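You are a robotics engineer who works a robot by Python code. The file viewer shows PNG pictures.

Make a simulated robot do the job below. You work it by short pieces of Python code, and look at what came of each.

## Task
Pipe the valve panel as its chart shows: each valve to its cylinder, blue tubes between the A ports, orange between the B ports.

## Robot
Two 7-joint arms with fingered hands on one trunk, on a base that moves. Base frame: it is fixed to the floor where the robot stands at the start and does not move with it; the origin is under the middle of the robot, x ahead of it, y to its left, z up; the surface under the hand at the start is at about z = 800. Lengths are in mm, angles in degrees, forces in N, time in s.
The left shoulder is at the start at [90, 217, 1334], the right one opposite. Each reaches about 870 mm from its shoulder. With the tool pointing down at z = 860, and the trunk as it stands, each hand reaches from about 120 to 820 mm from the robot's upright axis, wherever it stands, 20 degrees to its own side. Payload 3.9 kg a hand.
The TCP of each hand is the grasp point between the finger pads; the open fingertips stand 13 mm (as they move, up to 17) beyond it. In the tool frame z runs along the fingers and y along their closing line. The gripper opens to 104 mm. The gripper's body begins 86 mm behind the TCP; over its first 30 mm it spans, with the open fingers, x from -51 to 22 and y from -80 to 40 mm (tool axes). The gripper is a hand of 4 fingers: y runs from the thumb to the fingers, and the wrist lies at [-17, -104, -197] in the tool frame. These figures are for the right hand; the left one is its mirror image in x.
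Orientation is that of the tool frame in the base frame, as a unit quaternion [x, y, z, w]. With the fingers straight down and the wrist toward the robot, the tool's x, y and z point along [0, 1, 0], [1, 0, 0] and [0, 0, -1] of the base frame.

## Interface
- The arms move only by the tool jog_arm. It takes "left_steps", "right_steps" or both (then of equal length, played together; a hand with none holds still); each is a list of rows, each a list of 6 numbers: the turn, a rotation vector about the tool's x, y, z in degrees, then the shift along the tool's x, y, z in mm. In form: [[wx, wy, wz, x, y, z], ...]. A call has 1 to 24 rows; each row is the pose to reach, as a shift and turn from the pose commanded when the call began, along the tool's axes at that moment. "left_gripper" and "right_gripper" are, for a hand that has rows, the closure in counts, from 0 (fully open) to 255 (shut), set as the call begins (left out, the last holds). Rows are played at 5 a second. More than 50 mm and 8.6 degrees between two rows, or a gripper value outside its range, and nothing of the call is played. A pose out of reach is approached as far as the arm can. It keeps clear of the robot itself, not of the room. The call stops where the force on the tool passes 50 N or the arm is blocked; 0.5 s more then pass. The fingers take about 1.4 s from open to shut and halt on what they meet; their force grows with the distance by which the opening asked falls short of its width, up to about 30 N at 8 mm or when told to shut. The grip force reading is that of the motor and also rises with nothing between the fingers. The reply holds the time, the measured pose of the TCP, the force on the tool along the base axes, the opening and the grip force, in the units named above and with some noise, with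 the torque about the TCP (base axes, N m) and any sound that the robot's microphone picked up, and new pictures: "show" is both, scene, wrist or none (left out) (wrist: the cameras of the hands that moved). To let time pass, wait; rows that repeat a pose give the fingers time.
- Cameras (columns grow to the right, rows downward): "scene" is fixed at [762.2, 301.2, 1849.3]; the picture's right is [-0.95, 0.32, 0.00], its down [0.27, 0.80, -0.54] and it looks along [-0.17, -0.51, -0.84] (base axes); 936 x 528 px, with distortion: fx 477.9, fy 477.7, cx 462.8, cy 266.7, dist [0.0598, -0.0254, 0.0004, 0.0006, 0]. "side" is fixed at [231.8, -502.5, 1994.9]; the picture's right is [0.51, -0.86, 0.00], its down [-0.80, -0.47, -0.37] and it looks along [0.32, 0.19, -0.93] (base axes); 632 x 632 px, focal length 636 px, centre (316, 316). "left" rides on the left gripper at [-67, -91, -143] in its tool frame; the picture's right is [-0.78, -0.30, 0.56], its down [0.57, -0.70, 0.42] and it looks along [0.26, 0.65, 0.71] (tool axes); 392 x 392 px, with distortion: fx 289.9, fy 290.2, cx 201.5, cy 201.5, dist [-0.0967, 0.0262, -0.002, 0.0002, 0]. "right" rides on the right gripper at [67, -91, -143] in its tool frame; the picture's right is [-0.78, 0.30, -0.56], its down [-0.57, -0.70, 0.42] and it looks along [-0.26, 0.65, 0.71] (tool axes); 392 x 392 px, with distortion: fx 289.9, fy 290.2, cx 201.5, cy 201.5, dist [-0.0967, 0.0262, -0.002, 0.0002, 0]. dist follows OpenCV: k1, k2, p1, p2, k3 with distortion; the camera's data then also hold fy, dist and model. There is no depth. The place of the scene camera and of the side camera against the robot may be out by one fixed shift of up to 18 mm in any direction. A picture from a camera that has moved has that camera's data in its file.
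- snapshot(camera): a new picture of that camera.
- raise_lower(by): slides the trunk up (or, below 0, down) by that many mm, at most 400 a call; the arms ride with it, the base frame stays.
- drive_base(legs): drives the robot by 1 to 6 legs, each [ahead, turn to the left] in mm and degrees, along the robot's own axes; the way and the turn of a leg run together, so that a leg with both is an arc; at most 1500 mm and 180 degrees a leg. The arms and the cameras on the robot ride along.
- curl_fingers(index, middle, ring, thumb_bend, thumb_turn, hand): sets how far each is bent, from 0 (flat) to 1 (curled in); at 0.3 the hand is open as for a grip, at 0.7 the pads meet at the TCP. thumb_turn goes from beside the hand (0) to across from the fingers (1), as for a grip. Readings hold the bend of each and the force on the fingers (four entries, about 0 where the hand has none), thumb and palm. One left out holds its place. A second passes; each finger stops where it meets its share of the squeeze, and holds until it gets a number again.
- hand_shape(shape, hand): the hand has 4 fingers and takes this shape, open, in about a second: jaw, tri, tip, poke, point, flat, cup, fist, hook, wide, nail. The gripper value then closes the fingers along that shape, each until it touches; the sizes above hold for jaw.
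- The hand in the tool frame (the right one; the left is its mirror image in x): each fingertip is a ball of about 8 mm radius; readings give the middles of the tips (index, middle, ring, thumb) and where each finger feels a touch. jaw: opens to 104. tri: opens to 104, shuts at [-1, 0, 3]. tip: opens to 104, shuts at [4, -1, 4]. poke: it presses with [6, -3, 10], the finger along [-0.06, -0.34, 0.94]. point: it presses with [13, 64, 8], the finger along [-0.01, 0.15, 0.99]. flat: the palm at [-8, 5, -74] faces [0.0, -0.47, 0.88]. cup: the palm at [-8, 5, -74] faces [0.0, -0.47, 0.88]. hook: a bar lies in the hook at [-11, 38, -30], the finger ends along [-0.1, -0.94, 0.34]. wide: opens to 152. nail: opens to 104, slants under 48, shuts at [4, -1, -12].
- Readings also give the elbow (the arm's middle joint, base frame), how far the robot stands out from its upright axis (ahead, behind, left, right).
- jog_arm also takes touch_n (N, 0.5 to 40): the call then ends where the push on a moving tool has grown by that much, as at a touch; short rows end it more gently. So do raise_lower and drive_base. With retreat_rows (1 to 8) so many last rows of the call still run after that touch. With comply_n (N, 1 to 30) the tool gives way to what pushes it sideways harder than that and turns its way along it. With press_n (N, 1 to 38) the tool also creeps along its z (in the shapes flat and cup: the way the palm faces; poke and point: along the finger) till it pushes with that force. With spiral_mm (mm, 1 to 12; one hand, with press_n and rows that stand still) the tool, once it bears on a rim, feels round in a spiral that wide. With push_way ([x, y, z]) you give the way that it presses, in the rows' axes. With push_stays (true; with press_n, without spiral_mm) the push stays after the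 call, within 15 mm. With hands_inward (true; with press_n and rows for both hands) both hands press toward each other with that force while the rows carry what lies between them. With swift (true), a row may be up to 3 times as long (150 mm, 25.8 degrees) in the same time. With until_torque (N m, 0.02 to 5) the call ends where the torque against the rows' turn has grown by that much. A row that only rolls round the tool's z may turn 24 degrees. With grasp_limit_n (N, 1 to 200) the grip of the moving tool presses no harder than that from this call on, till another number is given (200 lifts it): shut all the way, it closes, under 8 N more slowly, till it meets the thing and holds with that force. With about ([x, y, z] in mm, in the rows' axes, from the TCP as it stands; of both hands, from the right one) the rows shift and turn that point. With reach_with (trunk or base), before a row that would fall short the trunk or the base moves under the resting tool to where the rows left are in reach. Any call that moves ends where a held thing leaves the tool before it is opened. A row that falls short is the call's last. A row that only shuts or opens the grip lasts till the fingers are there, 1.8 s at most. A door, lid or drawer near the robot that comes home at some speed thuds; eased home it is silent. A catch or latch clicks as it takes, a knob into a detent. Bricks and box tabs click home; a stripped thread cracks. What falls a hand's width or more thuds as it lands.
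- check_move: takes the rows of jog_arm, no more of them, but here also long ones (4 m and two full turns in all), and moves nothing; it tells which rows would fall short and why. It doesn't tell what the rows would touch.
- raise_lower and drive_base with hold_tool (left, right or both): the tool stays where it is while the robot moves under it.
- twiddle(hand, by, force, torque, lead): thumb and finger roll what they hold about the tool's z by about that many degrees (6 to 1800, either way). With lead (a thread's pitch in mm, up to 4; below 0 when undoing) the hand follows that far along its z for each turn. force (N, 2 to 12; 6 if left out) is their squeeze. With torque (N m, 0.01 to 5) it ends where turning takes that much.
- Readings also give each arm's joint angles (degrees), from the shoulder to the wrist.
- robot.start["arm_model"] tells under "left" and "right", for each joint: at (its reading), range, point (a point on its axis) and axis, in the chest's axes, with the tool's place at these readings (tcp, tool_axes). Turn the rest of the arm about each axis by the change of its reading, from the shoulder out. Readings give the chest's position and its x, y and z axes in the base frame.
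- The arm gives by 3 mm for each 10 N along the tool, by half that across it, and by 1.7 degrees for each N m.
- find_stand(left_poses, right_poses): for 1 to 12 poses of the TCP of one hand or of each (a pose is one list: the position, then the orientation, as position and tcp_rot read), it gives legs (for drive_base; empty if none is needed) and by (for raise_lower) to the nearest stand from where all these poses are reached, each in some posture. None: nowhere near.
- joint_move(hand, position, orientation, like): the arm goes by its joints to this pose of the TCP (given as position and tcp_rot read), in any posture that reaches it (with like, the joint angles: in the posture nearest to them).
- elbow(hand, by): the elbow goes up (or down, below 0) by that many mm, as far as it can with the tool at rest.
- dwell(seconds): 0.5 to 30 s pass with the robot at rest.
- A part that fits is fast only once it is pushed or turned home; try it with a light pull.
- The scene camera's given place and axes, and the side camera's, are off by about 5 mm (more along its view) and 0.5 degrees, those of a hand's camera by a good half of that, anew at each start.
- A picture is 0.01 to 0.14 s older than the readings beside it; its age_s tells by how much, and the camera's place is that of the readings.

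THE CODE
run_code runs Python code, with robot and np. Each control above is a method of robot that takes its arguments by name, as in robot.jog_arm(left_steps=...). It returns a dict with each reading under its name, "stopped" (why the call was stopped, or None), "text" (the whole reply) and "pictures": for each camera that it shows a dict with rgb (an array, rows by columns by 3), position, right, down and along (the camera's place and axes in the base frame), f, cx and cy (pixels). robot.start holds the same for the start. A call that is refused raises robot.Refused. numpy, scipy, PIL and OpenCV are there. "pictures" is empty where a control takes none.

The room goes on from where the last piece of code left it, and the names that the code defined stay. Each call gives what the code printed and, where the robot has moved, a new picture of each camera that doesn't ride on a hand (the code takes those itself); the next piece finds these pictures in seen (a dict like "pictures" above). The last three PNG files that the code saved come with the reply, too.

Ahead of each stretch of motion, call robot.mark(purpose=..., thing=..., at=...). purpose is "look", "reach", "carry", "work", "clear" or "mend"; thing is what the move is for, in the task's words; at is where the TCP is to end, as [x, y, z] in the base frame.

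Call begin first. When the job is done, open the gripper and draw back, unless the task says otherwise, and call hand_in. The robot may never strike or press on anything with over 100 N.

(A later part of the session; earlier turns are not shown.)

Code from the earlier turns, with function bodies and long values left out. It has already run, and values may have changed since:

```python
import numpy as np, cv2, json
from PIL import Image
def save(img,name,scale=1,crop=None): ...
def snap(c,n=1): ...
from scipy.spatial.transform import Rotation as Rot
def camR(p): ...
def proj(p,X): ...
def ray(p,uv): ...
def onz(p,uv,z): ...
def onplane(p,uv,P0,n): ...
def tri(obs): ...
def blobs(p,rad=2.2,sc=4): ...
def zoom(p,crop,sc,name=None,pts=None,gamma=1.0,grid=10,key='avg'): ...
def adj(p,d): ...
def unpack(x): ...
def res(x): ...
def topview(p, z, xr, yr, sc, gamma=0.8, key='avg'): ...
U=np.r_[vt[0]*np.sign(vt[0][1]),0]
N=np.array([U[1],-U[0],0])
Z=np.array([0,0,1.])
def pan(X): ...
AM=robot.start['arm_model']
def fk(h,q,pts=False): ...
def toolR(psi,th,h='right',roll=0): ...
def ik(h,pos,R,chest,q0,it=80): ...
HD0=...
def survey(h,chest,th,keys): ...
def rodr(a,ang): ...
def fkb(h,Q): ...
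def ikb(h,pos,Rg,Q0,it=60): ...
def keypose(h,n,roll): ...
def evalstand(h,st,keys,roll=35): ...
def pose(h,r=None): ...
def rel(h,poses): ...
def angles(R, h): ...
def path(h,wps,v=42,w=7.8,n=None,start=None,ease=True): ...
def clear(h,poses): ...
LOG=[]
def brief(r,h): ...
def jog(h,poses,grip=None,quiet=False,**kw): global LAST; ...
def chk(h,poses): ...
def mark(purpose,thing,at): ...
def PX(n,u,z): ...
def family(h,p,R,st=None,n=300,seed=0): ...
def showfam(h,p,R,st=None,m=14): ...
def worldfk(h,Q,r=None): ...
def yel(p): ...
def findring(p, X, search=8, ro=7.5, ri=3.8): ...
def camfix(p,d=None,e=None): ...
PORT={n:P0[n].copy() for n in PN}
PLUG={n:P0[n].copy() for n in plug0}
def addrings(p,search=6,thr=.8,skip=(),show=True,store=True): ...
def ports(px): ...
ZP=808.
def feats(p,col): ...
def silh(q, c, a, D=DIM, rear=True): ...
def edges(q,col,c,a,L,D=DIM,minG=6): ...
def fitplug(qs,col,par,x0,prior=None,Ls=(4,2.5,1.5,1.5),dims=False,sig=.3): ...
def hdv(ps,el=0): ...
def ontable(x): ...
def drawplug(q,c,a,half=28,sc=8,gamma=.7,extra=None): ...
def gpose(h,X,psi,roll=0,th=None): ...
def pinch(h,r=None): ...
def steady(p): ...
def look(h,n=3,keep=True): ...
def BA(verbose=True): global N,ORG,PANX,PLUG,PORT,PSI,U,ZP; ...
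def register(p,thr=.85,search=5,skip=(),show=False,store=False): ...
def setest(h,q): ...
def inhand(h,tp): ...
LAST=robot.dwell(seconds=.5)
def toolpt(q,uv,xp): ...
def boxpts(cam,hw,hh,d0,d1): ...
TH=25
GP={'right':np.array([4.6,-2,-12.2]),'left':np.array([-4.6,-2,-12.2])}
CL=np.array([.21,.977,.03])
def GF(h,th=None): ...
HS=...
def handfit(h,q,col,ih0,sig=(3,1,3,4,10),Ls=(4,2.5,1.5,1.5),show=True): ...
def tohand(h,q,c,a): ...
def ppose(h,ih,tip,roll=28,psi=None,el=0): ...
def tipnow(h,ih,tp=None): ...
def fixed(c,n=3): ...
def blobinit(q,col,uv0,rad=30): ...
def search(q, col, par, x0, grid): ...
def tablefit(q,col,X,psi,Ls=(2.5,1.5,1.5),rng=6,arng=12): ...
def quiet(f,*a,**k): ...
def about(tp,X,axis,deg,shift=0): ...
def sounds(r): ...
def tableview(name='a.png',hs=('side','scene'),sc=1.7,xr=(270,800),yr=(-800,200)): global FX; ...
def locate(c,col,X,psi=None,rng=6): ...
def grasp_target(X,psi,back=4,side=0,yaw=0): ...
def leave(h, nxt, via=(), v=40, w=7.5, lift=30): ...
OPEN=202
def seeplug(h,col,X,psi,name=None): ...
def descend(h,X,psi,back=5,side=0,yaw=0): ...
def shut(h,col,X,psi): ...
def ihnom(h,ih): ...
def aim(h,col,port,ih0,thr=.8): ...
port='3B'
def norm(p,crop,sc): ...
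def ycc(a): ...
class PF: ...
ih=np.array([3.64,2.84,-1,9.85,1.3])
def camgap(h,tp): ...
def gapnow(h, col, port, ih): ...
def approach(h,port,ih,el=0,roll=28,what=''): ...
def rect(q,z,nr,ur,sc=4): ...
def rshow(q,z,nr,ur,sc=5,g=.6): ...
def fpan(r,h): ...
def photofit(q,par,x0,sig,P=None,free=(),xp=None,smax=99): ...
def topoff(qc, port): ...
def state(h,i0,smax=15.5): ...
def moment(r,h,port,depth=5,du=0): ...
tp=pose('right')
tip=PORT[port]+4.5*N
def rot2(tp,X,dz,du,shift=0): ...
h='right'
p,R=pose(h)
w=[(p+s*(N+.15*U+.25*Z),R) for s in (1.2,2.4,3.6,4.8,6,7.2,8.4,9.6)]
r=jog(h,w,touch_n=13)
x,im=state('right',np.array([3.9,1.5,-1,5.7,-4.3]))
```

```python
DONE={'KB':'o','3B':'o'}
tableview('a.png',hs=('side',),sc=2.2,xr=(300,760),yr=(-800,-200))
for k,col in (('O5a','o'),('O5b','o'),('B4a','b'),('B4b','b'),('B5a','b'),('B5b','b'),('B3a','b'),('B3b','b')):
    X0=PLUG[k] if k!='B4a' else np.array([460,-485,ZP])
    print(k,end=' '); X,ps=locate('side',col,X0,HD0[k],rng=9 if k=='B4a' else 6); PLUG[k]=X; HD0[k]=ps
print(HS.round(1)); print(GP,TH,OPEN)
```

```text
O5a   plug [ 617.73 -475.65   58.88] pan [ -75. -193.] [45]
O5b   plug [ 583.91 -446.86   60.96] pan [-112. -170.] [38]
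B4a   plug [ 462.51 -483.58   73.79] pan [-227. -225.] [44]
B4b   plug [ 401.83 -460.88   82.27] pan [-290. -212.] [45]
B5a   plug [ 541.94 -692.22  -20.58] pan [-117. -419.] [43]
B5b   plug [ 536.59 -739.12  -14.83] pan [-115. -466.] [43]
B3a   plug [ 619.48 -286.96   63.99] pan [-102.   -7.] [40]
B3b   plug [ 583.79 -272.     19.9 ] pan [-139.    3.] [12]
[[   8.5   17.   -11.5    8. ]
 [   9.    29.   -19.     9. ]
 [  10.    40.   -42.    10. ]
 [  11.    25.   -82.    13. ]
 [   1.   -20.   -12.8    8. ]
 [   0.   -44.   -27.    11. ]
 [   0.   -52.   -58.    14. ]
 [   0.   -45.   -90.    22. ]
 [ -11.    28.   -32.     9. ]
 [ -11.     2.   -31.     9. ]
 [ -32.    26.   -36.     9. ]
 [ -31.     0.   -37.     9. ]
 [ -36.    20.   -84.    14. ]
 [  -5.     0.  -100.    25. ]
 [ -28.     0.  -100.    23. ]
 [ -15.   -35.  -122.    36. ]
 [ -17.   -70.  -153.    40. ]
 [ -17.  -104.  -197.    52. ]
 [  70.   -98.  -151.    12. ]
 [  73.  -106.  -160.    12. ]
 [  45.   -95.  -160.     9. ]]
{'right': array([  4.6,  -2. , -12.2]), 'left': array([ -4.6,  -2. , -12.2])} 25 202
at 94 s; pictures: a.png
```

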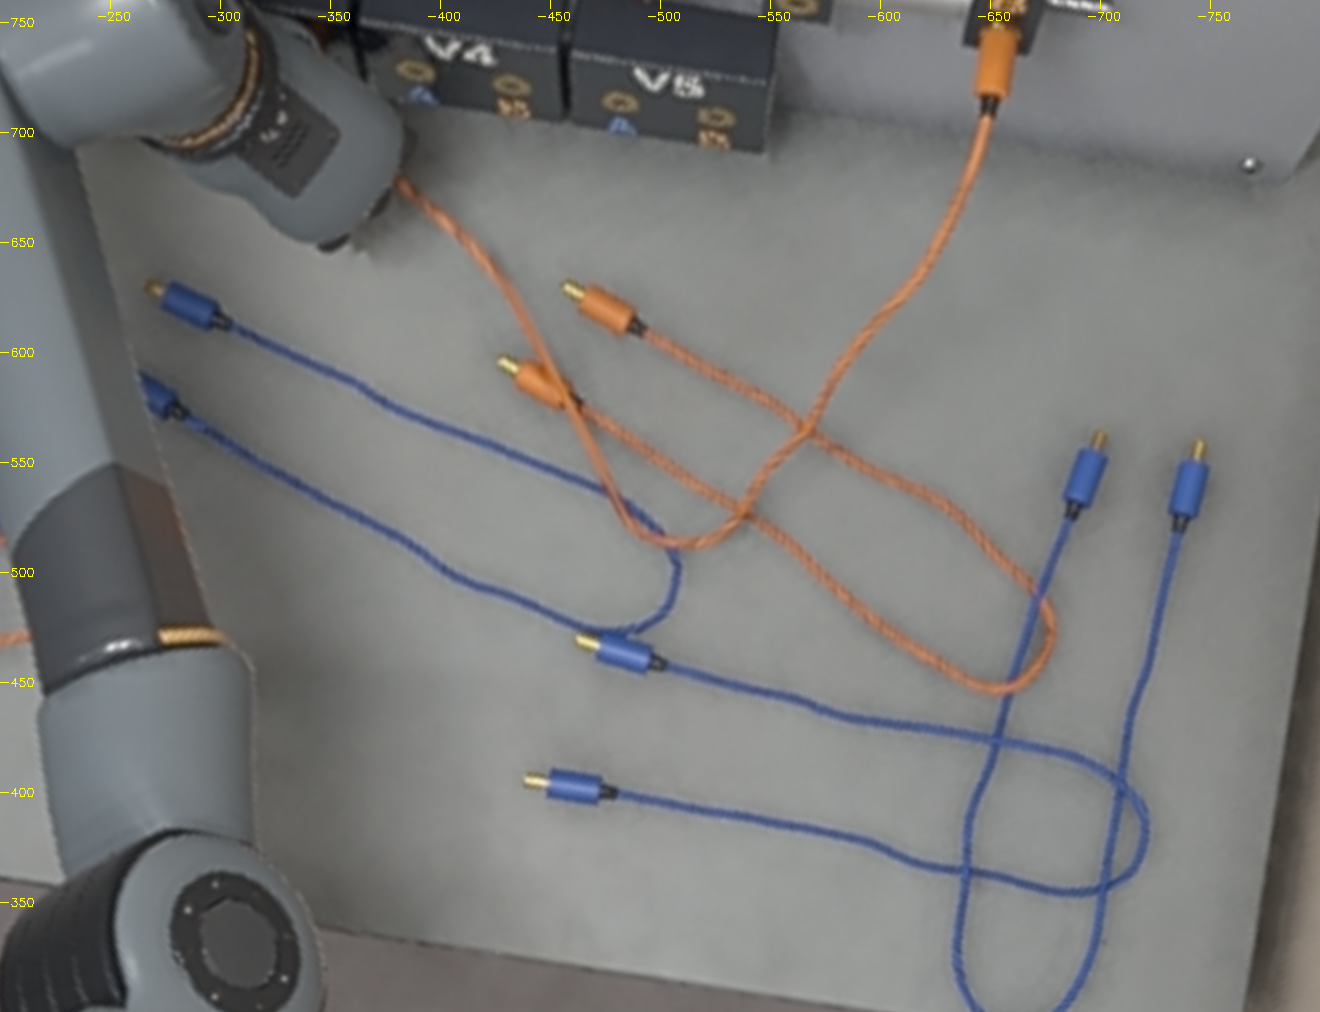

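```python
def segd(X,a,b):
    d=b-a; t=np.clip((X-a)@d/(d@d),0,1); return np.linalg.norm(X-(a+t[:,None]*d),axis=1)
def sph(h,tp):
    S=HS.copy()
    if h=='left': S[:,0]*=-1
    return tp[0]+S[:,:3]@tp[1].T,S[:,3]
def plugclear(h,tp,P0):
    X,rad=sph(h,tp)
    d=np.minimum(segd(X,P0,P0-17*N)-7,segd(X,P0,P0-31*N)-4)-rad
    return round(d.min(),1),int(d.argmin())
ih_=np.array([5,2,-1,5,-2.])
for roll in (0,5,10,15,20,28,35,44):
    tp=ppose('right',ih_,PORT['4A']+10.7*N,roll)
    print(roll,[ (du,plugclear('right',tp,PORT['4A']+du*U)) for du in (48,42,-42,-48)],camgap('right',tp),clear('right',[tp]))
    print('     cyl plug above at du:',[(du,plugclear('right',tp,PORT['4A']+du*U+120*Z)) for du in (-130,-110,-90,-70,-50,-30,-10,10,30,50,70)])
print(CL)
```

```text
0 [(48, (np.float64(-1.4), 5)), (42, (np.float64(-3.0), 5)), (-42, (np.float64(-1.5), 1)), (-48, (np.float64(3.1), 1))] ('cam n max', np.float64(16.4), 'z', np.float64(1004.0), np.float64(1038.0), 'u', np.float64(-14.0)) ('table', (np.float64(46.9), 0, 0), 'panel', (np.float64(-6.0), 0, 18))
     cyl plug above at du: [(-130, (np.float64(103.9), 3)), (-110, (np.float64(86.9), 3)), (-90, (np.float64(71.2), 3)), (-70, (np.float64(57.5), 3)), (-50, (np.float64(47.3), 3)), (-30, (np.float64(37.3), 13)), (-10, (np.float64(29.3), 13)), (10, (np.float64(19.9), 15)), (30, (np.float64(11.7), 15)), (50, (np.float64(10.6), 15)), (70, (np.float64(4.3), 16))]
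5 [(48, (np.float64(2.4), 5)), (42, (np.float64(0.7), 5)), (-42, (np.float64(-2.9), 1)), (-48, (np.float64(1.9), 1))] ('cam n max', np.float64(16.4), 'z', np.float64(1011.0), np.float64(1045.0), 'u', np.float64(-29.0)) ('table', (np.float64(45.1), 0, 0), 'panel', (np.float64(0.4), 0, 18))
     cyl plug above at du: [(-130, (np.float64(100.3), 3)), (-110, (np.float64(83.8), 3)), (-90, (np.float64(68.8), 3)), (-70, (np.float64(56.2), 3)), (-50, (np.float64(45.2), 13)), (-30, (np.float64(34.0), 13)), (-10, (np.float64(25.8), 15)), (10, (np.float64(14.3), 15)), (30, (np.float64(8.6), 15)), (50, (np.float64(7.4), 16)), (70, (np.float64(4.2), 16))]
10 [(48, (np.float64(6.2), 5)), (42, (np.float64(4.3), 5)), (-42, (np.float64(-3.6), 1)), (-48, (np.float64(1.4), 1))] ('cam n max', np.float64(16.4), 'z', np.float64(1016.0), np.float64(1050.0), 'u', np.float64(-44.0)) ('table', (np.float64(43.3), 0, 0), 'panel', (np.float64(4.5), 0, 5))
     cyl plug above at du: [(-130, (np.float64(97.3), 3)), (-110, (np.float64(81.4), 3)), (-90, (np.float64(67.2), 3)), (-70, (np.float64(54.9), 13)), (-50, (np.float64(41.4), 13)), (-30, (np.float64(31.6), 13)), (-10, (np.float64(19.3), 15)), (10, (np.float64(9.8), 15)), (30, (np.float64(7.2), 15)), (50, (np.float64(5.8), 16)), (70, (np.float64(7.2), 16))]
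15 [(48, (np.float64(10.0), 5)), (42, (np.float64(7.9), 5)), (-42, (np.float64(-3.5), 1)), (-48, (np.float64(1.5), 1))] ('cam n max', np.float64(16.4), 'z', np.float64(1021.0), np.float64(1054.0), 'u', np.float64(-60.0)) ('table', (np.float64(41.5), 0, 0), 'panel', (np.float64(4.5), 0, 5))
     cyl plug above at du: [(-130, (np.float64(95.1), 3)), (-110, (np.float64(79.8), 3)), (-90, (np.float64(65.8), 13)), (-70, (np.float64(50.8), 13)), (-50, (np.float64(38.4), 13)), (-30, (np.float64(26.3), 15)), (-10, (np.float64(13.8), 15)), (10, (np.float64(6.8), 15)), (30, (np.float64(7.9), 15)), (50, (np.float64(7.1), 16)), (70, (np.float64(12.7), 16))]
20 [(48, (np.float64(13.7), 5)), (42, (np.float64(11.4), 5)), (-42, (np.float64(-2.5), 1)), (-48, (np.float64(-1.1), 2))] ('cam n max', np.float64(16.4), 'z', np.float64(1024.0), np.float64(1056.0), 'u', np.float64(-76.0)) ('table', (np.float64(39.8), 0, 0), 'panel', (np.float64(4.5), 0, 5))
     cyl plug above at du: [(-130, (np.float64(93.6), 3)), (-110, (np.float64(77.7), 13)), (-90, (np.float64(61.6), 13)), (-70, (np.float64(47.5), 13)), (-50, (np.float64(34.4), 15)), (-30, (np.float64(19.9), 15)), (-10, (np.float64(9.4), 15)), (10, (np.float64(5.8), 15)), (30, (np.float64(8.1), 16)), (50, (np.float64(11.0), 16)), (70, (np.float64(20.2), 16))]
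28 [(48, (np.float64(19.6), 5)), (42, (np.float64(14.1), 4)), (-42, (np.float64(-3.4), 2)), (-48, (np.float64(-6.0), 2))] ('cam n max', np.float64(16.4), 'z', np.float64(1026.0), np.float64(1057.0), 'u', np.float64(-102.0)) ('table', (np.float64(36.2), 0, 1), 'panel', (np.float64(4.5), 0, 5))
     cyl plug above at du: [(-130, (np.float64(87.8), 13)), (-110, (np.float64(71.4), 13)), (-90, (np.float64(56.0), 15)), (-70, (np.float64(38.9), 15)), (-50, (np.float64(23.7), 15)), (-30, (np.float64(11.8), 15)), (-10, (np.float64(5.9), 15)), (10, (np.float64(8.3), 15)), (30, (np.float64(12.3), 16)), (50, (np.float64(21.3), 16)), (70, (np.float64(34.5), 16))]
35 [(48, (np.float64(21.4), 4)), (42, (np.float64(15.7), 4)), (-42, (np.float64(-4.1), 2)), (-48, (np.float64(-7.1), 2))] ('cam n max', np.float64(16.4), 'z', np.float64(1026.0), np.float64(1054.0), 'u', np.float64(-124.0)) ('table', (np.float64(32.5), 0, 1), 'panel', (np.float64(4.5), 0, 5))
     cyl plug above at du: [(-130, (np.float64(81.2), 15)), (-110, (np.float64(63.0), 15)), (-90, (np.float64(45.6), 15)), (-70, (np.float64(29.6), 15)), (-50, (np.float64(16.3), 15)), (-30, (np.float64(7.8), 15)), (-10, (np.float64(7.0), 15)), (10, (np.float64(11.8), 16)), (30, (np.float64(20.2), 16)), (50, (np.float64(33.0), 16)), (70, (np.float64(48.4), 16))]
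44 [(48, (np.float64(23.7), 4)), (42, (np.float64(18.1), 4)), (-42, (np.float64(-0.9), 2)), (-48, (np.float64(-2.5), 2))] ('cam n max', np.float64(16.4), 'z', np.float64(1019.0), np.float64(1048.0), 'u', np.float64(-153.0)) ('table', (np.float64(27.9), 0, 1), 'panel', (np.float64(4.9), 0, 5))
     cyl plug above at du: [(-130, (np.float64(67.9), 15)), (-110, (np.float64(50.4), 15)), (-90, (np.float64(34.2), 15)), (-70, (np.float64(20.4), 15)), (-50, (np.float64(10.9), 15)), (-30, (np.float64(8.3), 15)), (-10, (np.float64(11.5), 16)), (10, (np.float64(20.7), 16)), (30, (np.float64(34.2), 16)), (50, (np.float64(49.0), 6)), (70, (np.float64(62.9), 6))]
[0.21  0.977 0.03 ]
at 94 s; pictures: none, as the robot has not moved
```

```python
V=look('right',3,keep=False); q=camfix(V); q['tp']=V['tcp']
im=zoom(q,(100,80,340,320),4,gamma=.5).copy()
X,rad=sph('right',q['tp'])
for i in (0,1,2,3,4,5,6,8,9,10,11):
    uv=proj(q,X[i])[0]; d=(X[i]-q['position'])@q['along']; rr=rad[i]/d*290
    cv2.circle(im,(int((uv[0]-100)*4),int((uv[1]-80)*4)),int(rr*4),(0,255,0),1); cv2.putText(im,str(i),(int((uv[0]-100)*4),int((uv[1]-80)*4)),0,.5,(0,255,0),1)
for du in (-42,-48):
    P0=PORT['3B']+du*U
    pts=np.array([P0+a*N+b*U for a,b in ((0,7),(0,-7),(-23.6,-7),(-23.6,7))])
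    cv2.polylines(im,[((proj(q,pts)-[100,80])*4).astype(np.int32)],True,(255,255,0),1)
Image.fromarray(im).save('a.png')
s=FX['side']; u0=proj(s,pinch('right'))[0]
Image.fromarray(zoom(s,(int(u0[0])-60,int(u0[1])-60,int(u0[0])+60,int(u0[1])+60),7,gamma=.6)).save('b.png')
s=fixed('scene'); u0=proj(s,pinch('right'))[0]
Image.fromarray(zoom(s,(int(u0[0])-50,int(u0[1])-60,int(u0[0])+70,int(u0[1])+60),7,gamma=.6)).save('c.png')
```

```text
at 94 s; pictures: a.png, b.png, c.png
```

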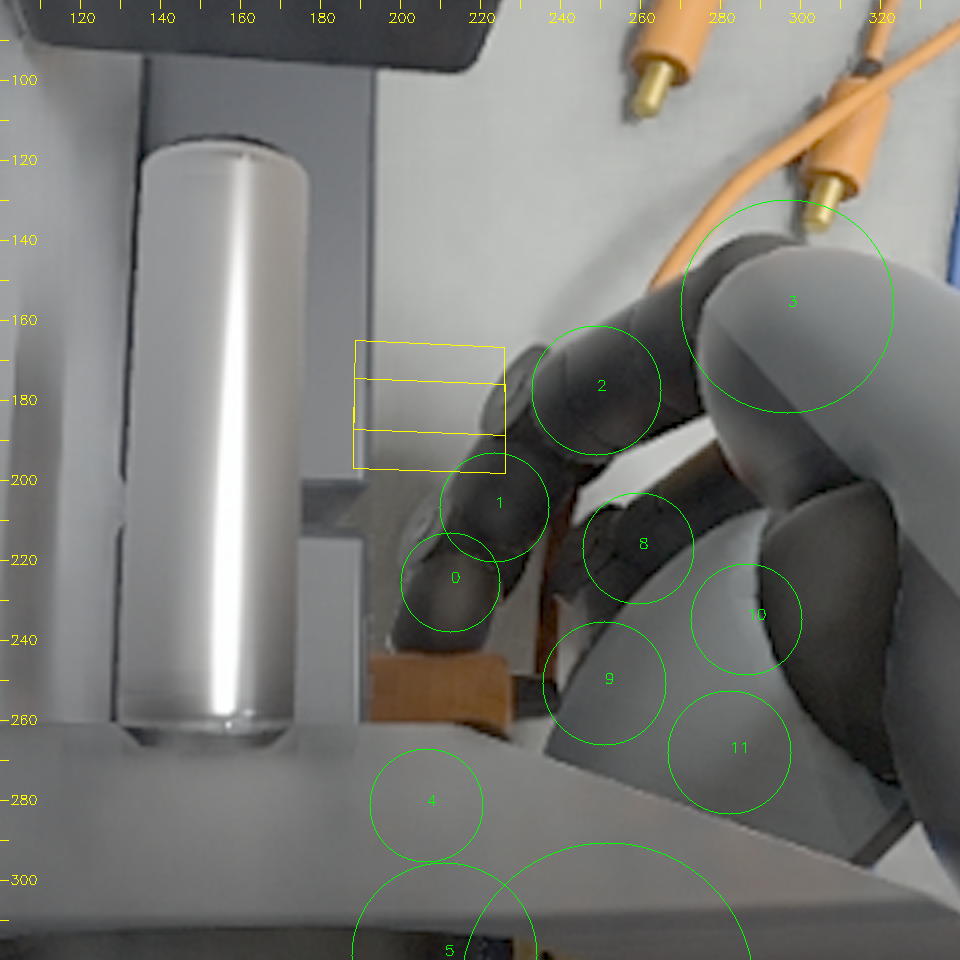

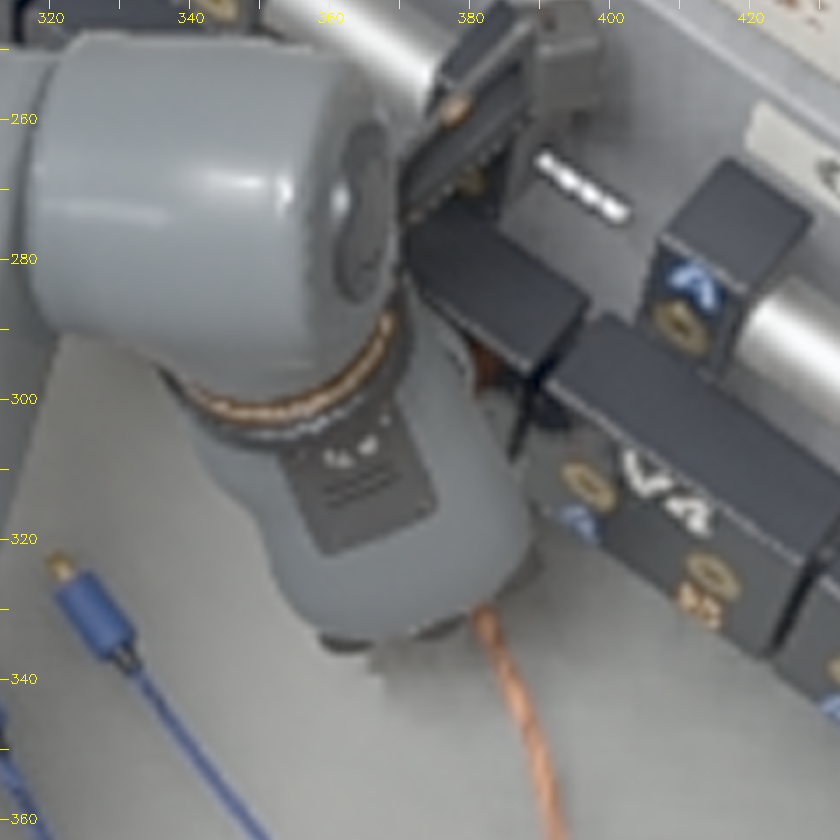

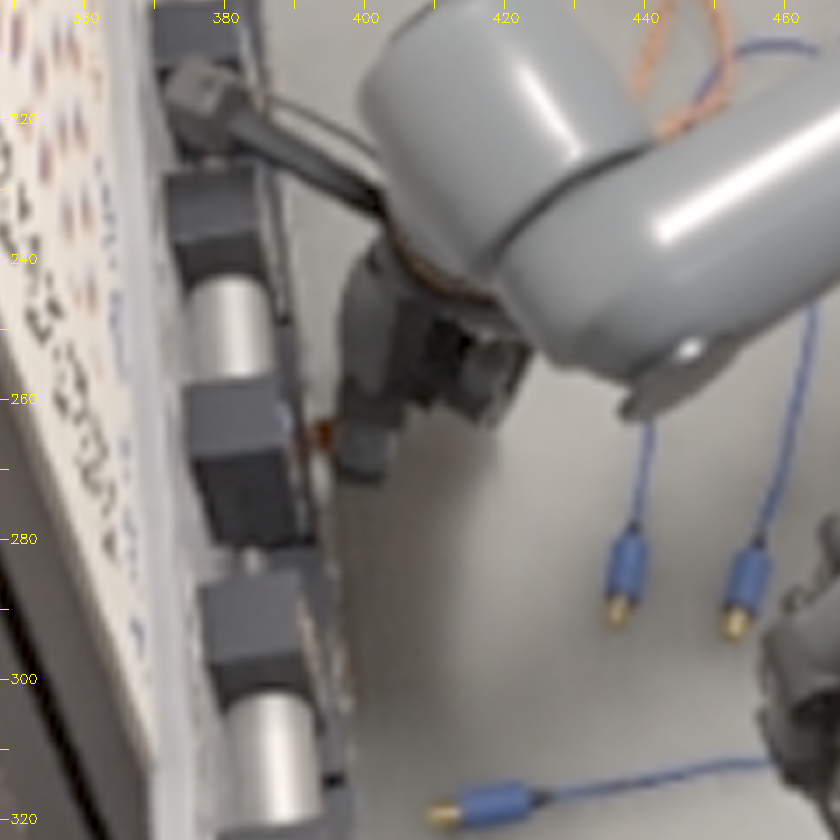

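```python
print(AM['right']['range'],AM['left']['range'])
PLUG['B3b']=np.array([581,-269,ZP]); HD0['B3b']=58
def margin(h,p,R,st,n=120):
    Q,E=family(h,p,R,st,n=n)
    if len(Q)==0: return None
    rg=np.array(AM[h]['range']); m=np.minimum(Q-rg[:,0],rg[:,1]-Q).min(1)
    k=np.where(Q[:,5]<0)[0]
    if len(k)==0: return ('flip',round(m.max()))
    i=k[m[k].argmax()]; return round(m[i]),Q[i].round().astype(int).tolist(),E[i].round().astype(int).tolist()
for k in ('O2a','O2b','O3a','O1b'):
    p,R=gpose('right',PLUG[k]-5*hdv(HD0[k]),HD0[k])
    for st in ((0,0,0,1240),(0,0,0,1120),(0,0,0,1360),(0,0,-20,1240),(110,0,-20,1240),(0,0,-40,1240)):
        print(k,st,margin('right',p,R,st))
for k in ('B3a','B3b','B4a','B5a'):
    p,R=gpose('left',PLUG[k]-5*hdv(HD0[k]),HD0[k])
    for st in ((0,0,0,1240),(0,0,-20,1240),(110,0,-20,1240),(110,-100,-20,1240),(110,-100,0,1240),(110,-100,-40,1240)):
        print(k,st,margin('left',p,R,st))
```

```text
[[-66.0, 170.0], [-23.0, 147.0], [-147.0, 147.0], [2.0, 144.0], [-164.0, 164.0], [-115.0, 115.0], [-172.0, 172.0]] [[-66.0, 170.0], [-23.0, 147.0], [-147.0, 147.0], [2.0, 144.0], [-164.0, 164.0], [-115.0, 115.0], [-172.0, 172.0]]
O2a (0, 0, 0, 1240) None
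O2a (0, 0, 0, 1120) (13, [90, 6, -105, 50, 98, -102, -156], [369, -141, 1106])
O2a (0, 0, 0, 1360) None
O2a (0, 0, -20, 1240) None
O2a (110, 0, -20, 1240) None
O2a (0, 0, -40, 1240) None
O2b (0, 0, 0, 1240) None
O2b (0, 0, 0, 1120) (11, [89, 12, -103, 55, 106, -104, -141], [376, -169, 1114])
O2b (0, 0, 0, 1360) None
O2b (0, 0, -20, 1240) None
O2b (110, 0, -20, 1240) (3, [71, -20, -98, 34, 80, -104, -145], [363, -144, 1125])
O2b (0, 0, -40, 1240) None
O3a (0, 0, 0, 1240) (20, [71, 31, -100, 61, 106, -95, -125], [360, -288, 1174])
O3a (0, 0, 0, 1120) (12, [81, 45, -95, 80, 111, -103, -118], [356, -336, 1126])
O3a (0, 0, 0, 1360) None
O3a (0, 0, -20, 1240) None
O3a (110, 0, -20, 1240) (18, [73, 18, -98, 72, 98, -97, -117], [376, -334, 1160])
O3a (0, 0, -40, 1240) None
O1b (0, 0, 0, 1240) None
O1b (0, 0, 0, 1120) None
O1b (0, 0, 0, 1360) None
O1b (0, 0, -20, 1240) None
O1b (110, 0, -20, 1240) None
O1b (0, 0, -40, 1240) None
B3a (0, 0, 0, 1240) None
B3a (0, 0, -20, 1240) None
B3a (110, 0, -20, 1240) None
B3a (110, -100, -20, 1240) None
B3a (110, -100, 0, 1240) None
B3a (110, -100, -40, 1240) (20, [71, 24, -95, 50, 115, -95, -110], [550, -139, 1160])
B3b (0, 0, 0, 1240) None
B3b (0, 0, -20, 1240) None
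B3b (110, 0, -20, 1240) None
B3b (110, -100, -20, 1240) None
B3b (110, -100, 0, 1240) None
B3b (110, -100, -40, 1240) (24, [71, 31, -96, 70, 112, -91, -104], [571, -110, 1172])
B4a (0, 0, 0, 1240) None
B4a (0, 0, -20, 1240) None
B4a (110, 0, -20, 1240) None
B4a (110, -100, -20, 1240) None
B4a (110, -100, 0, 1240) None
B4a (110, -100, -40, 1240) None
B5a (0, 0, 0, 1240) None
B5a (0, 0, -20, 1240) None
B5a (110, 0, -20, 1240) None
B5a (110, -100, -20, 1240) None
B5a (110, -100, 0, 1240) None
B5a (110, -100, -40, 1240) None
at 94 s; pictures: none, as the robot has not moved
```

```python
ih_=np.array([5,2,-1,5,-2.])
def fam(h,p,R,st,m=6,n=250):
    Q,E=family(h,p,R,st,n=n)
    if len(Q)==0: print('    none'); return
    for s6 in(-1,1):
      for s7 in (-1,1):
        k=np.where((np.sign(Q[:,5])==s6)&(np.sign(Q[:,6])==s7))[0]; k=k[np.argsort(Q[k,2])]
        if len(k)==0: continue
        for i in k[np.unique(np.linspace(0,len(k)-1,m).astype(int))]: print('    ',Q[i].round().astype(int),E[i].round())
        print()
for st in ((0,0,0,1240),(0,0,0,1150)):
  for nm,tp in (('O3a',gpose('right',PLUG['O3a'],HD0['O3a'])),('4B',ppose('right',ih_,PORT['4B']+10.7*N,28)),('5B',ppose('right',ih_,PORT['5B']+10.7*N,28)),('MB',ppose('right',ih_,PORT['MB']+10.7*N,28))):
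    print(st,nm); fam('right',*tp,st,m=4)
```

```text
(0, 0, 0, 1240) O3a
     [  89   14 -146   53  152  -79 -141] [ 378. -195. 1223.]
     [  65   33  -88   62   95 -100 -124] [ 347. -302. 1149.]
     [  51   28  -62   61   71 -113 -126] [ 318. -301. 1092.]
     [  82  -14  146   39 -138  -87 -164] [ 340. -105. 1161.]

     [ 47 -18  53  60 111 114  -9] [ 280. -128. 1052.]
     [ 50 -20  59  61 106 112 -10] [ 283. -119. 1060.]
     [ 84 -16 128  59  56  86  -6] [ 341.  -97. 1173.]
     [ 89  -9 146  56  41  81   0] [ 357. -119. 1199.]

     [  82   22 -146   40  -34   85   27] [ 373. -246. 1199.]
     [  75   27 -122   37  -58   91   31] [ 365. -270. 1176.]
     [  59   29  -72   36 -105  106   33] [ 340. -290. 1123.]
     [ 89  -9 146  56  40  81   0] [ 358. -120. 1200.]

(0, 0, 0, 1240) 4B
     [  92   45 -146   64  125  -34  149] [ 355. -334. 1281.]
     [ 46  53 -55  65  57 -71 150] [ 275. -411. 1136.]
     [ 52   3  51  46 -38 -76 106] [ 322. -221. 1078.]
     [  86    9  146   44 -126  -45  102] [ 377. -208. 1209.]

     [  85   50 -146   46  -37   40  -58] [ 340. -365. 1257.]
     [  50   53  -51   43 -117   67  -52] [ 289. -406. 1154.]
     [ 39  15  38  57 163  83 -81] [ 285. -289. 1047.]
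     [  91   12  146   66   72   39 -107] [ 380. -215. 1241.]

(0, 0, 0, 1240) 5B
     [  85   48 -146   51  138  -37  129] [ 345. -357. 1254.]
     [ 45  55 -53  54  62 -66 137] [ 268. -421. 1143.]
     [ 53  16  51  35 -32 -72 101] [ 328. -284. 1099.]
     [  79   21  146   31 -126  -48   97] [ 366. -278. 1189.]

     [  78   54 -146   36  -26   42  -74] [ 322. -391. 1230.]
     [  50   54  -47   30 -113   63  -67] [ 284. -412. 1156.]
     [ 42  24  46  46 163  78 -89] [ 290. -332. 1073.]
     [  85   25  146   55   69   42 -111] [ 371. -284. 1225.]

(0, 0, 0, 1240) MB
     [ 112   45 -146   79  123  -44  160] [ 343. -306. 1374.]
     [ 54  54 -52  80  59 -88 161] [ 297. -406. 1172.]
     [ 58  -8  44  62 -43 -93 109] [ 327. -157. 1098.]
     [ 106   -3  146   60 -126  -53  105] [ 363. -120. 1291.]

     [ 106   50 -146   61  -47   50  -43] [ 339. -338. 1349.]
     [  59   54  -48   60 -120   85  -39] [ 306. -403. 1192.]
     [ 44  11  27  72 163 103 -74] [ 304. -258. 1059.]
     [112   2 146  80  64  46 -98] [ 361. -132. 1326.]

(0, 0, 0, 1150) O3a
     [ 104   21 -146   69  154  -80 -139] [ 377. -204. 1220.]
     [  71   43  -85   77  101 -107 -117] [ 348. -341. 1111.]
     [  62   42  -72   77   92 -114 -117] [ 335. -346. 1075.]
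     [  62   42  -72   77   92 -114 -117] [ 335. -346. 1075.]

     [ 97 -22 129  74  55  90 -14] [ 329.  -55. 1134.]
     [103 -15 143  72  44  85  -9] [ 343.  -73. 1165.]
     [104 -13 146  72  41  84  -8] [ 346.  -79. 1172.]
     [104 -13 146  72  41  84  -8] [ 346.  -79. 1172.]

     [  97   31 -146   57  -35   86   29] [ 376. -262. 1196.]
     [  86   38 -121   55  -57   95   36] [ 368. -303. 1160.]
     [ 69  41 -84  53 -88 109  40] [ 348. -332. 1096.]
     [ 63  40 -71  53 -99 114  40] [ 340. -334. 1073.]

(0, 0, 0, 1150) 4B
     [ 105   53 -146   74  121  -41  150] [ 332. -353. 1256.]
     [ 46  59 -46  75  58 -82 149] [ 266. -431. 1070.]
     [ 57   1  52  57 -41 -87 101] [ 335. -206. 1007.]
     [  99    9  146   55 -126  -49   97] [ 379. -186. 1183.]

     [  98   58 -145   56  -45   47  -55] [ 323. -380. 1231.]
     [  54   61  -50   54 -114   77  -49] [ 279. -431. 1102.]
     [ 42  16  37  67 163  96 -83] [ 295. -291.  968.]
     [ 104   14  146   75   65   43 -108] [ 376. -200. 1220.]

(0, 0, 0, 1150) 5B
     [  99   58 -144   65  127  -42  135] [ 320. -383. 1235.]
     [ 46  63 -45  66  62 -77 138] [ 254. -445. 1083.]
     [ 58  13  55  48 -38 -83  95] [ 342. -264. 1026.]
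     [  93   21  146   45 -128  -51   91] [ 379. -254. 1170.]

     [  91   63 -145   47  -39   48  -69] [ 306. -407. 1209.]
     [  53   65  -50   44 -108   72  -62] [ 268. -442. 1109.]
     [ 44  24  45  58 163  91 -91] [ 298. -329.  991.]
     [  99   26  146   66   61   44 -112] [ 374. -269. 1209.]

(0, 0, 0, 1150) MB
     [ 122   49 -146   81  127  -52  155] [ 317. -312. 1329.]
     [  56   51  -38   81   55 -103  156] [ 306. -397. 1086.]
     [ 69  -9  52  63 -52 -99 104] [ 349. -142. 1057.]
     [ 115   -1  146   63 -130  -59  104] [ 352. -114. 1250.]

     [ 115   54 -146   63  -48   58  -44] [ 317. -343. 1303.]
     [  68   59  -52   61 -113   92  -39] [ 309. -409. 1148.]
     [ 51  14  26  75 163 114 -75] [ 328. -267. 1004.]
     [122   5 146  81  53  52 -95] [ 344. -135. 1292.]
at 94 s; pictures: none, as the robot has not moved
```

```python
s=fixed('scene'); sd=fixed('side')
Image.fromarray(zoom(s,(440,250,800,528),3,gamma=.6)).save('a.png')
Image.fromarray(zoom(sd,(0,250,380,632),2,gamma=.6)).save('b.png')
ihL=np.array([5,-2,-1,-5,-2.])
def keyp(h,k,roll=28):
    if k in PORT: return ppose(h,ih_ if h=='right' else ihL,PORT[k]+10.7*N,roll)
    return gpose(h,PLUG[k]-5*hdv(HD0[k]),HD0[k])
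SEED={('right',0):[46,45,-50,60,55,-70,120],('right',1):[50,45,-50,45,-115,70,-50],('left',0):[46,45,-50,60,55,-70,120],('left',1):[50,45,-50,45,-115,70,-50]}
def evs(h,st,keys,fl):
    Rc=Rot.from_euler('z',st[2],degrees=True).as_matrix(); cp=np.array([st[0],st[1],st[3]])
    tp=[keyp(h,k) for k in keys]
    Q,e,m,el=ikb(h,np.array([Rc.T@(p-cp) for p,R in tp]),np.array([Rc.T@R for p,R in tp]),np.tile(SEED[h,fl],(len(keys),1)),it=80)
    return np.where(e>1,-99,m),Q
LK=['B3a','B3b','3A','2B','2A','1B','1A','MB','MA','CB','CA','LB','LA','B2a','B2b','O2a','O2b','B1a','B1b','O1a','O1b','O3a','O3b']
print(' '*26,' '.join(f'{k:>4}' for k in LK))
for st in [(0,0,0),(0,0,-20),(0,0,-30),(0,0,-40),(60,-35,-30),(100,-35,-20),(100,-58,-30),(80,-67,-40),(130,-75,-30),(110,-100,-20),(110,-100,-40)]:
  for z in (1180,1240):
    for fl in (0,1):
        m,Q=evs('left',st+(z,),LK,fl); print(f'{str(st):17}{z} f{fl} ',' '.join(f'{int(v):4d}' if v>-99 else '   .' for v in m))
```

```text
B3a  B3b   3A   2B   2A   1B   1A   MB   MA   CB   CA   LB   LA  B2a  B2b  O2a  O2b  B1a  B1b  O1a  O1b  O3a  O3b
(0, 0, 0)        1180 f0     .    .    .    .    .    .    .    .    .    .    .    4   15    .    .   15   20   16    .    .    .   18   17
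(0, 0, 0)        1180 f1     .    .    .    .    .    .    .    .    .    .    .    .    0    .    .   31   34   10    .    .    .   19   18
(0, 0, 0)        1240 f0     .    .    .    .    .    .    .    .    .    .    .   -1   11    .    .   14   19    3    .    .    .   14   14
(0, 0, 0)        1240 f1     .    .    .    .    .    .    .    .    .    .    .    .   -5    .    .   23   29    .    .    .    .   13   13
(0, 0, -20)      1180 f0     .    .    .    .   -1    8   12    .    .    9    8   10    3    .    .   18   23   19   12   16   16   28   25
(0, 0, -20)      1180 f1     .    .    .    .    .    0   13    .    .    7   26   35   37    .    .   38   37   38   29   27   27   35   36
(0, 0, -20)      1240 f0     .    .    .    .    .   -2    9    .    .    9   11   12   15    .    .   19   24   20   14   16   15   27   25
(0, 0, -20)      1240 f1     .    .    .    .    .    .    1    .    .    2   23   32   38    .    .   37   34   35   16   15   14   31   31
(0, 0, -30)      1180 f0     .    .    .    2   10   11   12    .    8    6    6   10    7    0    .   19   24   19   13   17   16   30   27
(0, 0, -30)      1180 f1     .    .    .   -4   13   24   32    .   10   28   34   35   37   -3    .   35   33   37   31   33   33   31   32
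(0, 0, -30)      1240 f0     .    .    .    .    6   13   14    .   10    8    9   10   16    .    .   21   25   21   15   19   18   30   27
(0, 0, -30)      1240 f1     .    .    .    .    0   16   24    .    6   26   38   40   42    .    .   38   30   42   33   30   30   27   28
(0, 0, -40)      1180 f0     .    .    8    9    9   10   11    6    5    5    7    .    2   11    7   19   24   19   14   17   16   31   28
(0, 0, -40)      1180 f1     .    .    6   22   31   39   43    4   30   33   34   35   37   22    6   33   29   36   30   34   33   26   28
(0, 0, -40)      1240 f0     .    .   -3   12   12   12   13    2    7    7    8   11    8    8   -6   21   26   21   15   20   18   31   29
(0, 0, -40)      1240 f1     .    .  -11   13   23   32   38    0   27   37   39   41   43    7    .   35   25   41   35   39   38   22   24
(60, -35, -30)   1180 f0     .    .    6    7    8    9   10    2    2    2    3    .    .    7    6   18   24   18   12   15   14   28   25
(60, -35, -30)   1180 f1     .    .   21   34   41   42   42   20   32   33   34   35   36   25   20   32   29   33   29   32   31   28   31
(60, -35, -30)   1240 f0     .    .    7    8   10   11   12    4    5    6    6    8    6    9    8   20   26   20   14   17   16   29   27
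(60, -35, -30)   1240 f1     .    .   12   26   35   43   47   17   36   37   38   40   42   21    5   35   26   38   33   37   36   24   27
(100, -35, -20)  1180 f0     .    .    3    5    6    8    9    .    .    .    .    .    .    4    3   16   22   17   10   13   13   24   22
(100, -35, -20)  1180 f1     .    .   13   28   38   41   42   11   32   34   34   35   36   24   12   33   31   33   29   30   30   33   32
(100, -35, -20)  1240 f0     .    .    .    6    7    9   11    2    3    3    2    3    5    6    .   19   24   19   12   15   15   26   24
(100, -35, -20)  1240 f1     .    .    1   20   31   40   46    7   34   37   38   39   41   14   -9   32   28   37   32   34   34   28   29
(100, -58, -30)  1180 f0     .    .    5    6    7    8    8    .    .    .    .    .    .    6    4   19   24   18   11   15   14   28   26
(100, -58, -30)  1180 f1     .  -15   39   40   40   41   42   31   32   33   33   34   36   25   24   29   22   31   28   31   30   29   27
(100, -58, -30)  1240 f0     .    .    6    8    9   11   12    2    2    2    2    4    .    8    6   21   27   20   14   16   16   30   28
(100, -58, -30)  1240 f1     .    .   32   42   45   46   47   34   36   37   38   39   42   28   27   33   24   35   32   36   35   24   24
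(80, -67, -40)   1180 f0     .    .    6    7    8    9    9    .    .    .    .    .    2    8    7   20   19   19   13   15   15   24   23
(80, -67, -40)   1180 f1     .   14   39   40   41   42   43   31   31   32   33   36   28   26   25   23   15   33   28   35   33   22   22
(80, -67, -40)   1240 f0     .    .    8    9   10   11   13    3    4    4    5    7    2   10    8   22   27   21   15   17   17   33   31
(80, -67, -40)   1240 f1     .    0   44   45   46   47   48   35   36   37   38   41   36   30   28   27   17   32   33   40   38   17   23
(130, -75, -30)  1180 f0     .    .    4    5    6    6    6    .    .    .    .    .    .    5    4   19   19   18   11   14   14   27   27
(130, -75, -30)  1180 f1     .   14   39   40   40   41   41   32   32   32   32   33   34   25   24   23   17   30   27   30   29   27   25
(130, -75, -30)  1240 f0     .    .    5    7    8   10   12    .    .    .    .    2    .    7    6   22   28   20   13   16   16   31   30
(130, -75, -30)  1240 f1     .   -6   43   44   44   45   46   35   36   36   37   36   36   28   27   31   23   32   31   35   34   23   22
(110, -100, -20) 1180 f0     .    .    5    6    7    7    7    .    .    .    .    .    .    6    4   20   24   20   12   16   15   29   28
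(110, -100, -20) 1180 f1     .    .   38   40   41   42   43   32   34   34   35   35   37   26   25   30   22   33   29   32   31   28   27
(110, -100, -20) 1240 f0     .    .    6    8    9   11   13    2    .    .    2    3    .    8    6   23   29   21   15   18   17   31   31
(110, -100, -20) 1240 f1     .    .   31   41   45   46   47   35   37   38   39   40   42   29   26   31   22   34   33   37   36   22   24
(110, -100, -40) 1180 f0     .    .    5    6    6    7    7    .    .    .    .    .    4    8    6   18   13   19   13   15   15   18   18
(110, -100, -40) 1180 f1    15   20   39   40   41   42   39   31   31   31   33   31   20   26   25   15    8   27   27   37   34   16   17
(110, -100, -40) 1240 f0     .    .    7    9   10   12   13    2    .    2    4    .    3   10    8   23   22   21   15   17   17   27   27
(110, -100, -40) 1240 f1     2   21   44   44   45   47   45   35   35   36   35   34   26   29   28   22   12   28   32   41   39   16   17
at 94 s; pictures: a.png, b.png
```

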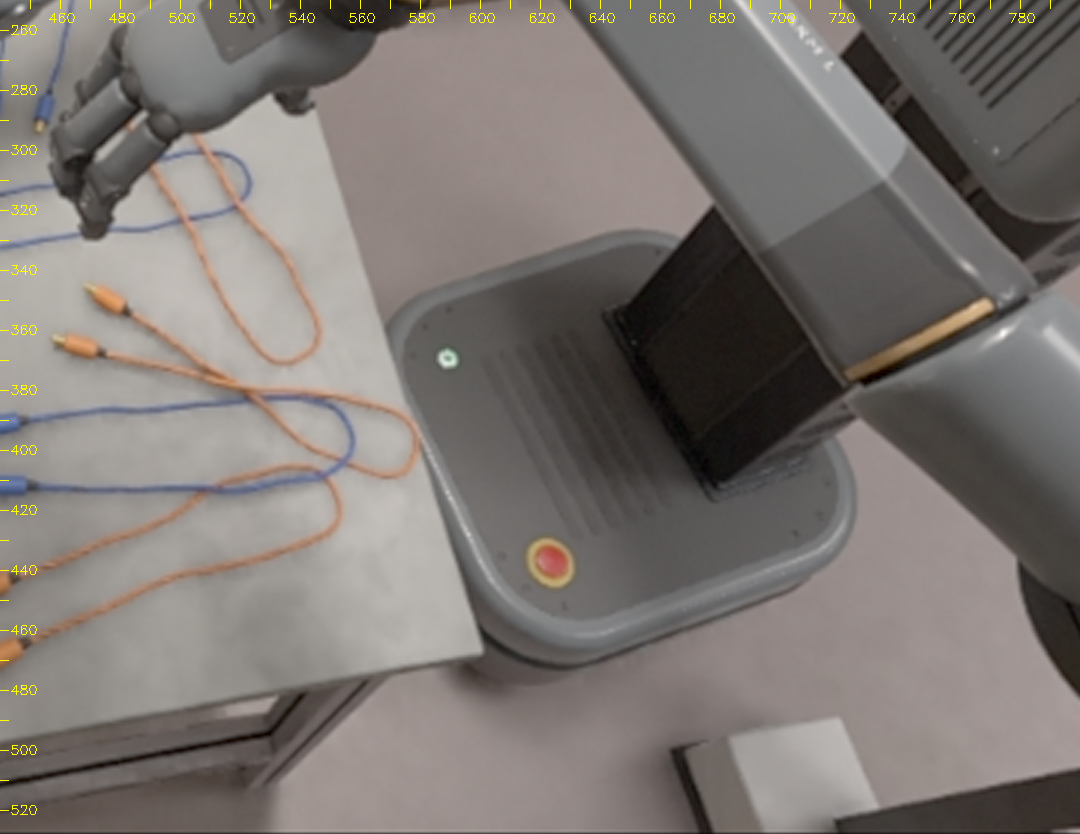

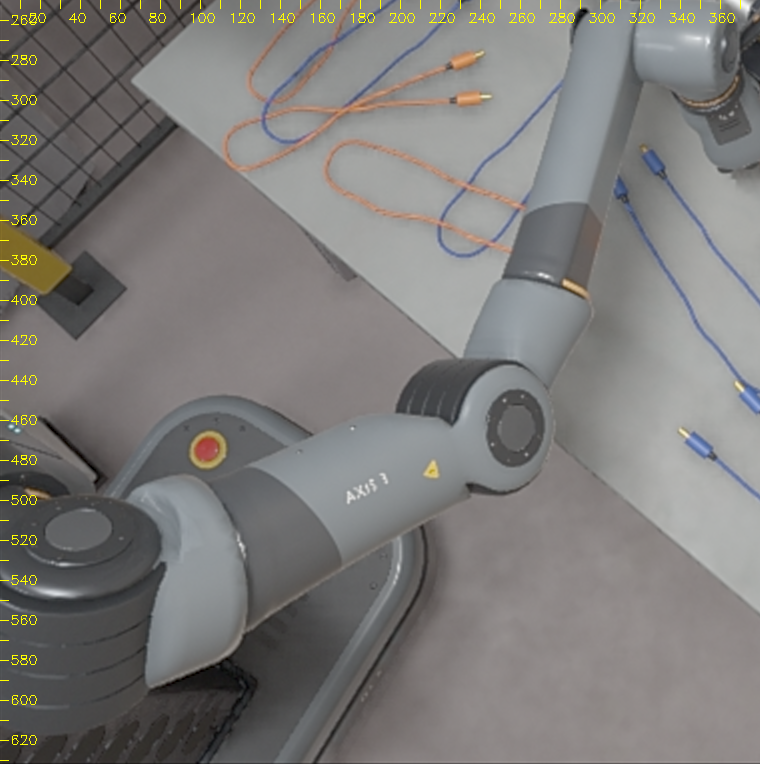

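```python
RK=['4A','4B','5A','5B','MA','MB','GA','GB','KA','B3a','B3b','O3a','O3b','O5a','O5b','B4a','B4b','B5a','B5b','B2a','B2b']
print(' '*26,' '.join(f'{k:>4}' for k in RK))
for st in [(0,0,0),(100,-58,-30),(130,-75,-30),(80,-67,-40),(100,-84,-40),(100,-84,-20),(100,-84,0)]:
  for z in (1180,1240):
    for fl in (0,1):
        m,Q=evs('right',st+(z,),RK,fl); print(f'{str(st):17}{z} f{fl} ',' '.join(f'{int(v):4d}' if v>-99 else '   .' for v in m))
print(' '*26,' '.join(f'{k:>4}' for k in LK))
for st in [(100,-84,-40),(115,-80,-35),(130,-90,-35)]:
  for z in (1120,1180,1240):
        m,Q=evs('left',st+(z,),LK,1); print(f'{str(st):17}{z} f1 ',' '.join(f'{int(v):4d}' if v>-99 else '   .' for v in m))
```

```text
4A   4B   5A   5B   MA   MB   GA   GB   KA  B3a  B3b  O3a  O3b  O5a  O5b  B4a  B4b  B5a  B5b  B2a  B2b
(0, 0, 0)        1180 f0    23   22   24   29    9   12   19   27   33   43   36    .    .   57   47   38   16   30   24   14   15
(0, 0, 0)        1180 f1    30   28   24   18   36   38   37   31   21   30   20   16   19   47   58    4    .   26   15   11   20
(0, 0, 0)        1240 f0    29   29   26   22   15   15   13   24   32   53   45    .    .   55   56   45   35   17    8    0    9
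(0, 0, 0)        1240 f1    23   20   15    7   34   36   35   29   18   23   13   13   21   37   50    .   27   12   -2  -13    5
(100, -58, -30)  1180 f0    20   21   22   24    7    6   11   20   27   45   40    .    .   54   44   28   19   28   35    .    .
(100, -58, -30)  1180 f1    27   27   26   23   26   33   35   33   28   26   21   10   17   46   36   36    9   35   30    .    .
(100, -58, -30)  1240 f0    19   22   25   27   13   12   12   15   22   41   39    .    .   55   54   37   29   27   23    .    .
(100, -58, -30)  1240 f1    19   19   17   13   23   30   33   31   25   20   14    .   16   43   31   42    2   24   18    .    .
(130, -75, -30)  1180 f0    15   16   17   19    .    .    9   16   23   41   35    .    .   46   37   22   15   27   34    .    2
(130, -75, -30)  1180 f1    39   40   39   37   37   39   40   41   41   21   18   14   20   37   30   38   14   42   41    .    7
(130, -75, -30)  1240 f0    18   21   24   27    7    7    7   11   18   41   39    .    .   55   46   32   25   27   33    .    .
(130, -75, -30)  1240 f1    33   33   32   29   35   41   43   43   39   14   11    8   19   31   23   45   39   37   33    .    .
(80, -67, -40)   1180 f0    14   14   11    5    8   17   23   27   19   34   34    .    .   46   50   37   27   18   14    .    .
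(80, -67, -40)   1180 f1     .    .    .    .    .    0    4    2  -10   38   29    .    0   35   48   32   13   12    4    .    .
(80, -67, -40)   1240 f0     .    .    .    .    .   15   20   21   12   30   31    .    .   41   45   46   36    3   -3    .    .
(80, -67, -40)   1240 f1     .    .    .    .    .   -7    0   -3    .   33   23    .    .   24   39   25    5  -12    .    .    .
(100, -84, -40)  1180 f0    16   19   22   23    6   13   19   22   27   35   34    .    .   48   51   32   23   25   26    .    .
(100, -84, -40)  1180 f1     7    8    7    4    1   14   18   18   12   33   27    .    6   44   40   44   22   25   20    .    .
(100, -84, -40)  1240 f0    13   16   14   11    8   15   21   23   28   31   31    .    .   43   46   41   31   17   12    .    .
(100, -84, -40)  1240 f1    -9   -6   -9    .   -5   10   15   14    8   27   21    .    .   34   35   45   16   11    4    .    .
(100, -84, -20)  1180 f0    14   15   16   17    .    .    7   13   20   39   34    .    .   43   34   21   16   27   34    2    5
(100, -84, -20)  1180 f1    44   44   43   41   36   38   39   40   41   20   17   16   20   33   27   34   28   41   40   -4   13
(100, -84, -20)  1240 f0    19   21   24   26    6    6    7    8   17   44   40    .    .   52   44   30   25   27   34    .    4
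(100, -84, -20)  1240 f1    37   37   37   35   38   42   43   44   44   13   11   13   21   27   20   40   36   40   38    .   -7
(100, -84, 0)    1180 f0    11   12   11   11    .    .    .    7   16   25   21    .    .   30   23   13    .   27   37    6    8
(100, -84, 0)    1180 f1    47   48   50   52   35   36   37   39   41   12    8   23   25   29   24    .   23   38   39   27   28
(100, -84, 0)    1240 f0    18   19   20   21    2    3    .   11   21   34   30    .    .   39   33   21    9   28   35    8   10
(100, -84, 0)    1240 f1    52   54   56   56   39   40   42   45   48    4    2   24   27   22   17   25   12   36   36   26   31
                            B3a  B3b   3A   2B   2A   1B   1A   MB   MA   CB   CA   LB   LA  B2a  B2b  O2a  O2b  B1a  B1b  O1a  O1b  O3a  O3b
(100, -84, -40)  1120 f1    11   16   35   36   36   37   38   27   27   26   26   32   20   22   22   11    3   23   22   31   28   12   12
(100, -84, -40)  1180 f1     8   18   39   40   41   42   43   31   31   31   33   35   23   26   25   18   11   29   27   35   33   19   19
(100, -84, -40)  1240 f1     .   16   44   45   45   47   48   35   36   36   38   36   29   29   28   24   14   30   32   40   38   17   20
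(115, -80, -35)  1120 f1     9   15   35   36   36   36   37   28   28   27   27   28   26   22   22   13    6   23   22   27   25   16   16
(115, -80, -35)  1180 f1    -3   16   39   40   40   41   42   31   32   32   32   34   31   26   25   20   14   30   27   32   30   23   23
(115, -80, -35)  1240 f1     .    7   43   44   45   46   47   35   36   36   37   36   37   29   28   27   19   31   31   38   36   21   21
(130, -90, -35)  1120 f1    12   17   35   36   36   36   36   28   27   27   26   28   23   22   22   10    3   20   21   27   25   14   14
(130, -90, -35)  1180 f1    10   18   39   40   40   41   40   31   32   31   32   31   27   25   25   17   11   27   26   32   30   21   21
(130, -90, -35)  1240 f1     .   17   43   44   44   45   45   35   36   36   35   32   34   28   27   26   18   29   31   38   35   21   19
at 94 s; pictures: none, as the robot has not moved
```

```python
h='right'; p,R=pose(h)
mark('work','light pull on the orange tube at V3 B',p-5*N)
r=jog(h,[(p-s*(N+.25*U+.2*Z),R) for s in (2,4,5.3,5.3)])
moment(r,h,port,depth=10.7)
x,im=state('right',np.array([1.2,1,-1,8,-4.3]))
Image.fromarray(im).save('a.png')
```

```text
t=94.5 stop=None right pos=[ 699.8 -340.3  842.7] pan=[-14.2 -47.1 842.7] F=[-3.4, -4.2, -2.5] T=[0.08, 0.03, -0.1] w=4.2 gf=29.6 ff=[31.8, 0.0, 0.0, 0.0, 26.1, 0.0]
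   tips [8.2, 8.4, -11.3] [-2.0, -11.5, -13.8] q [40.9, 29.7, -27.9, 59.7, 28.5, -86.2, 149.1] chest z 1242.2
   extra {'right_touch': [[6.3, 3.6, -12.8], None, None, [-0.5, -7.4, -14.0]], "right joints allow a turn about the tool's z of": [40.0, -190.0]}
   F n,u,z [-2.7 -4.7 -2.5] moment about tip n,u,z [ 6. 14. 27.] []
   fit [ 2.05  1.66 -1.    6.17  0.21] 2.9 axis [-3.7  1.1] [[10.  -2.  -0.1]] 22.7
at 95 s; pictures: scene, side, a.png
```

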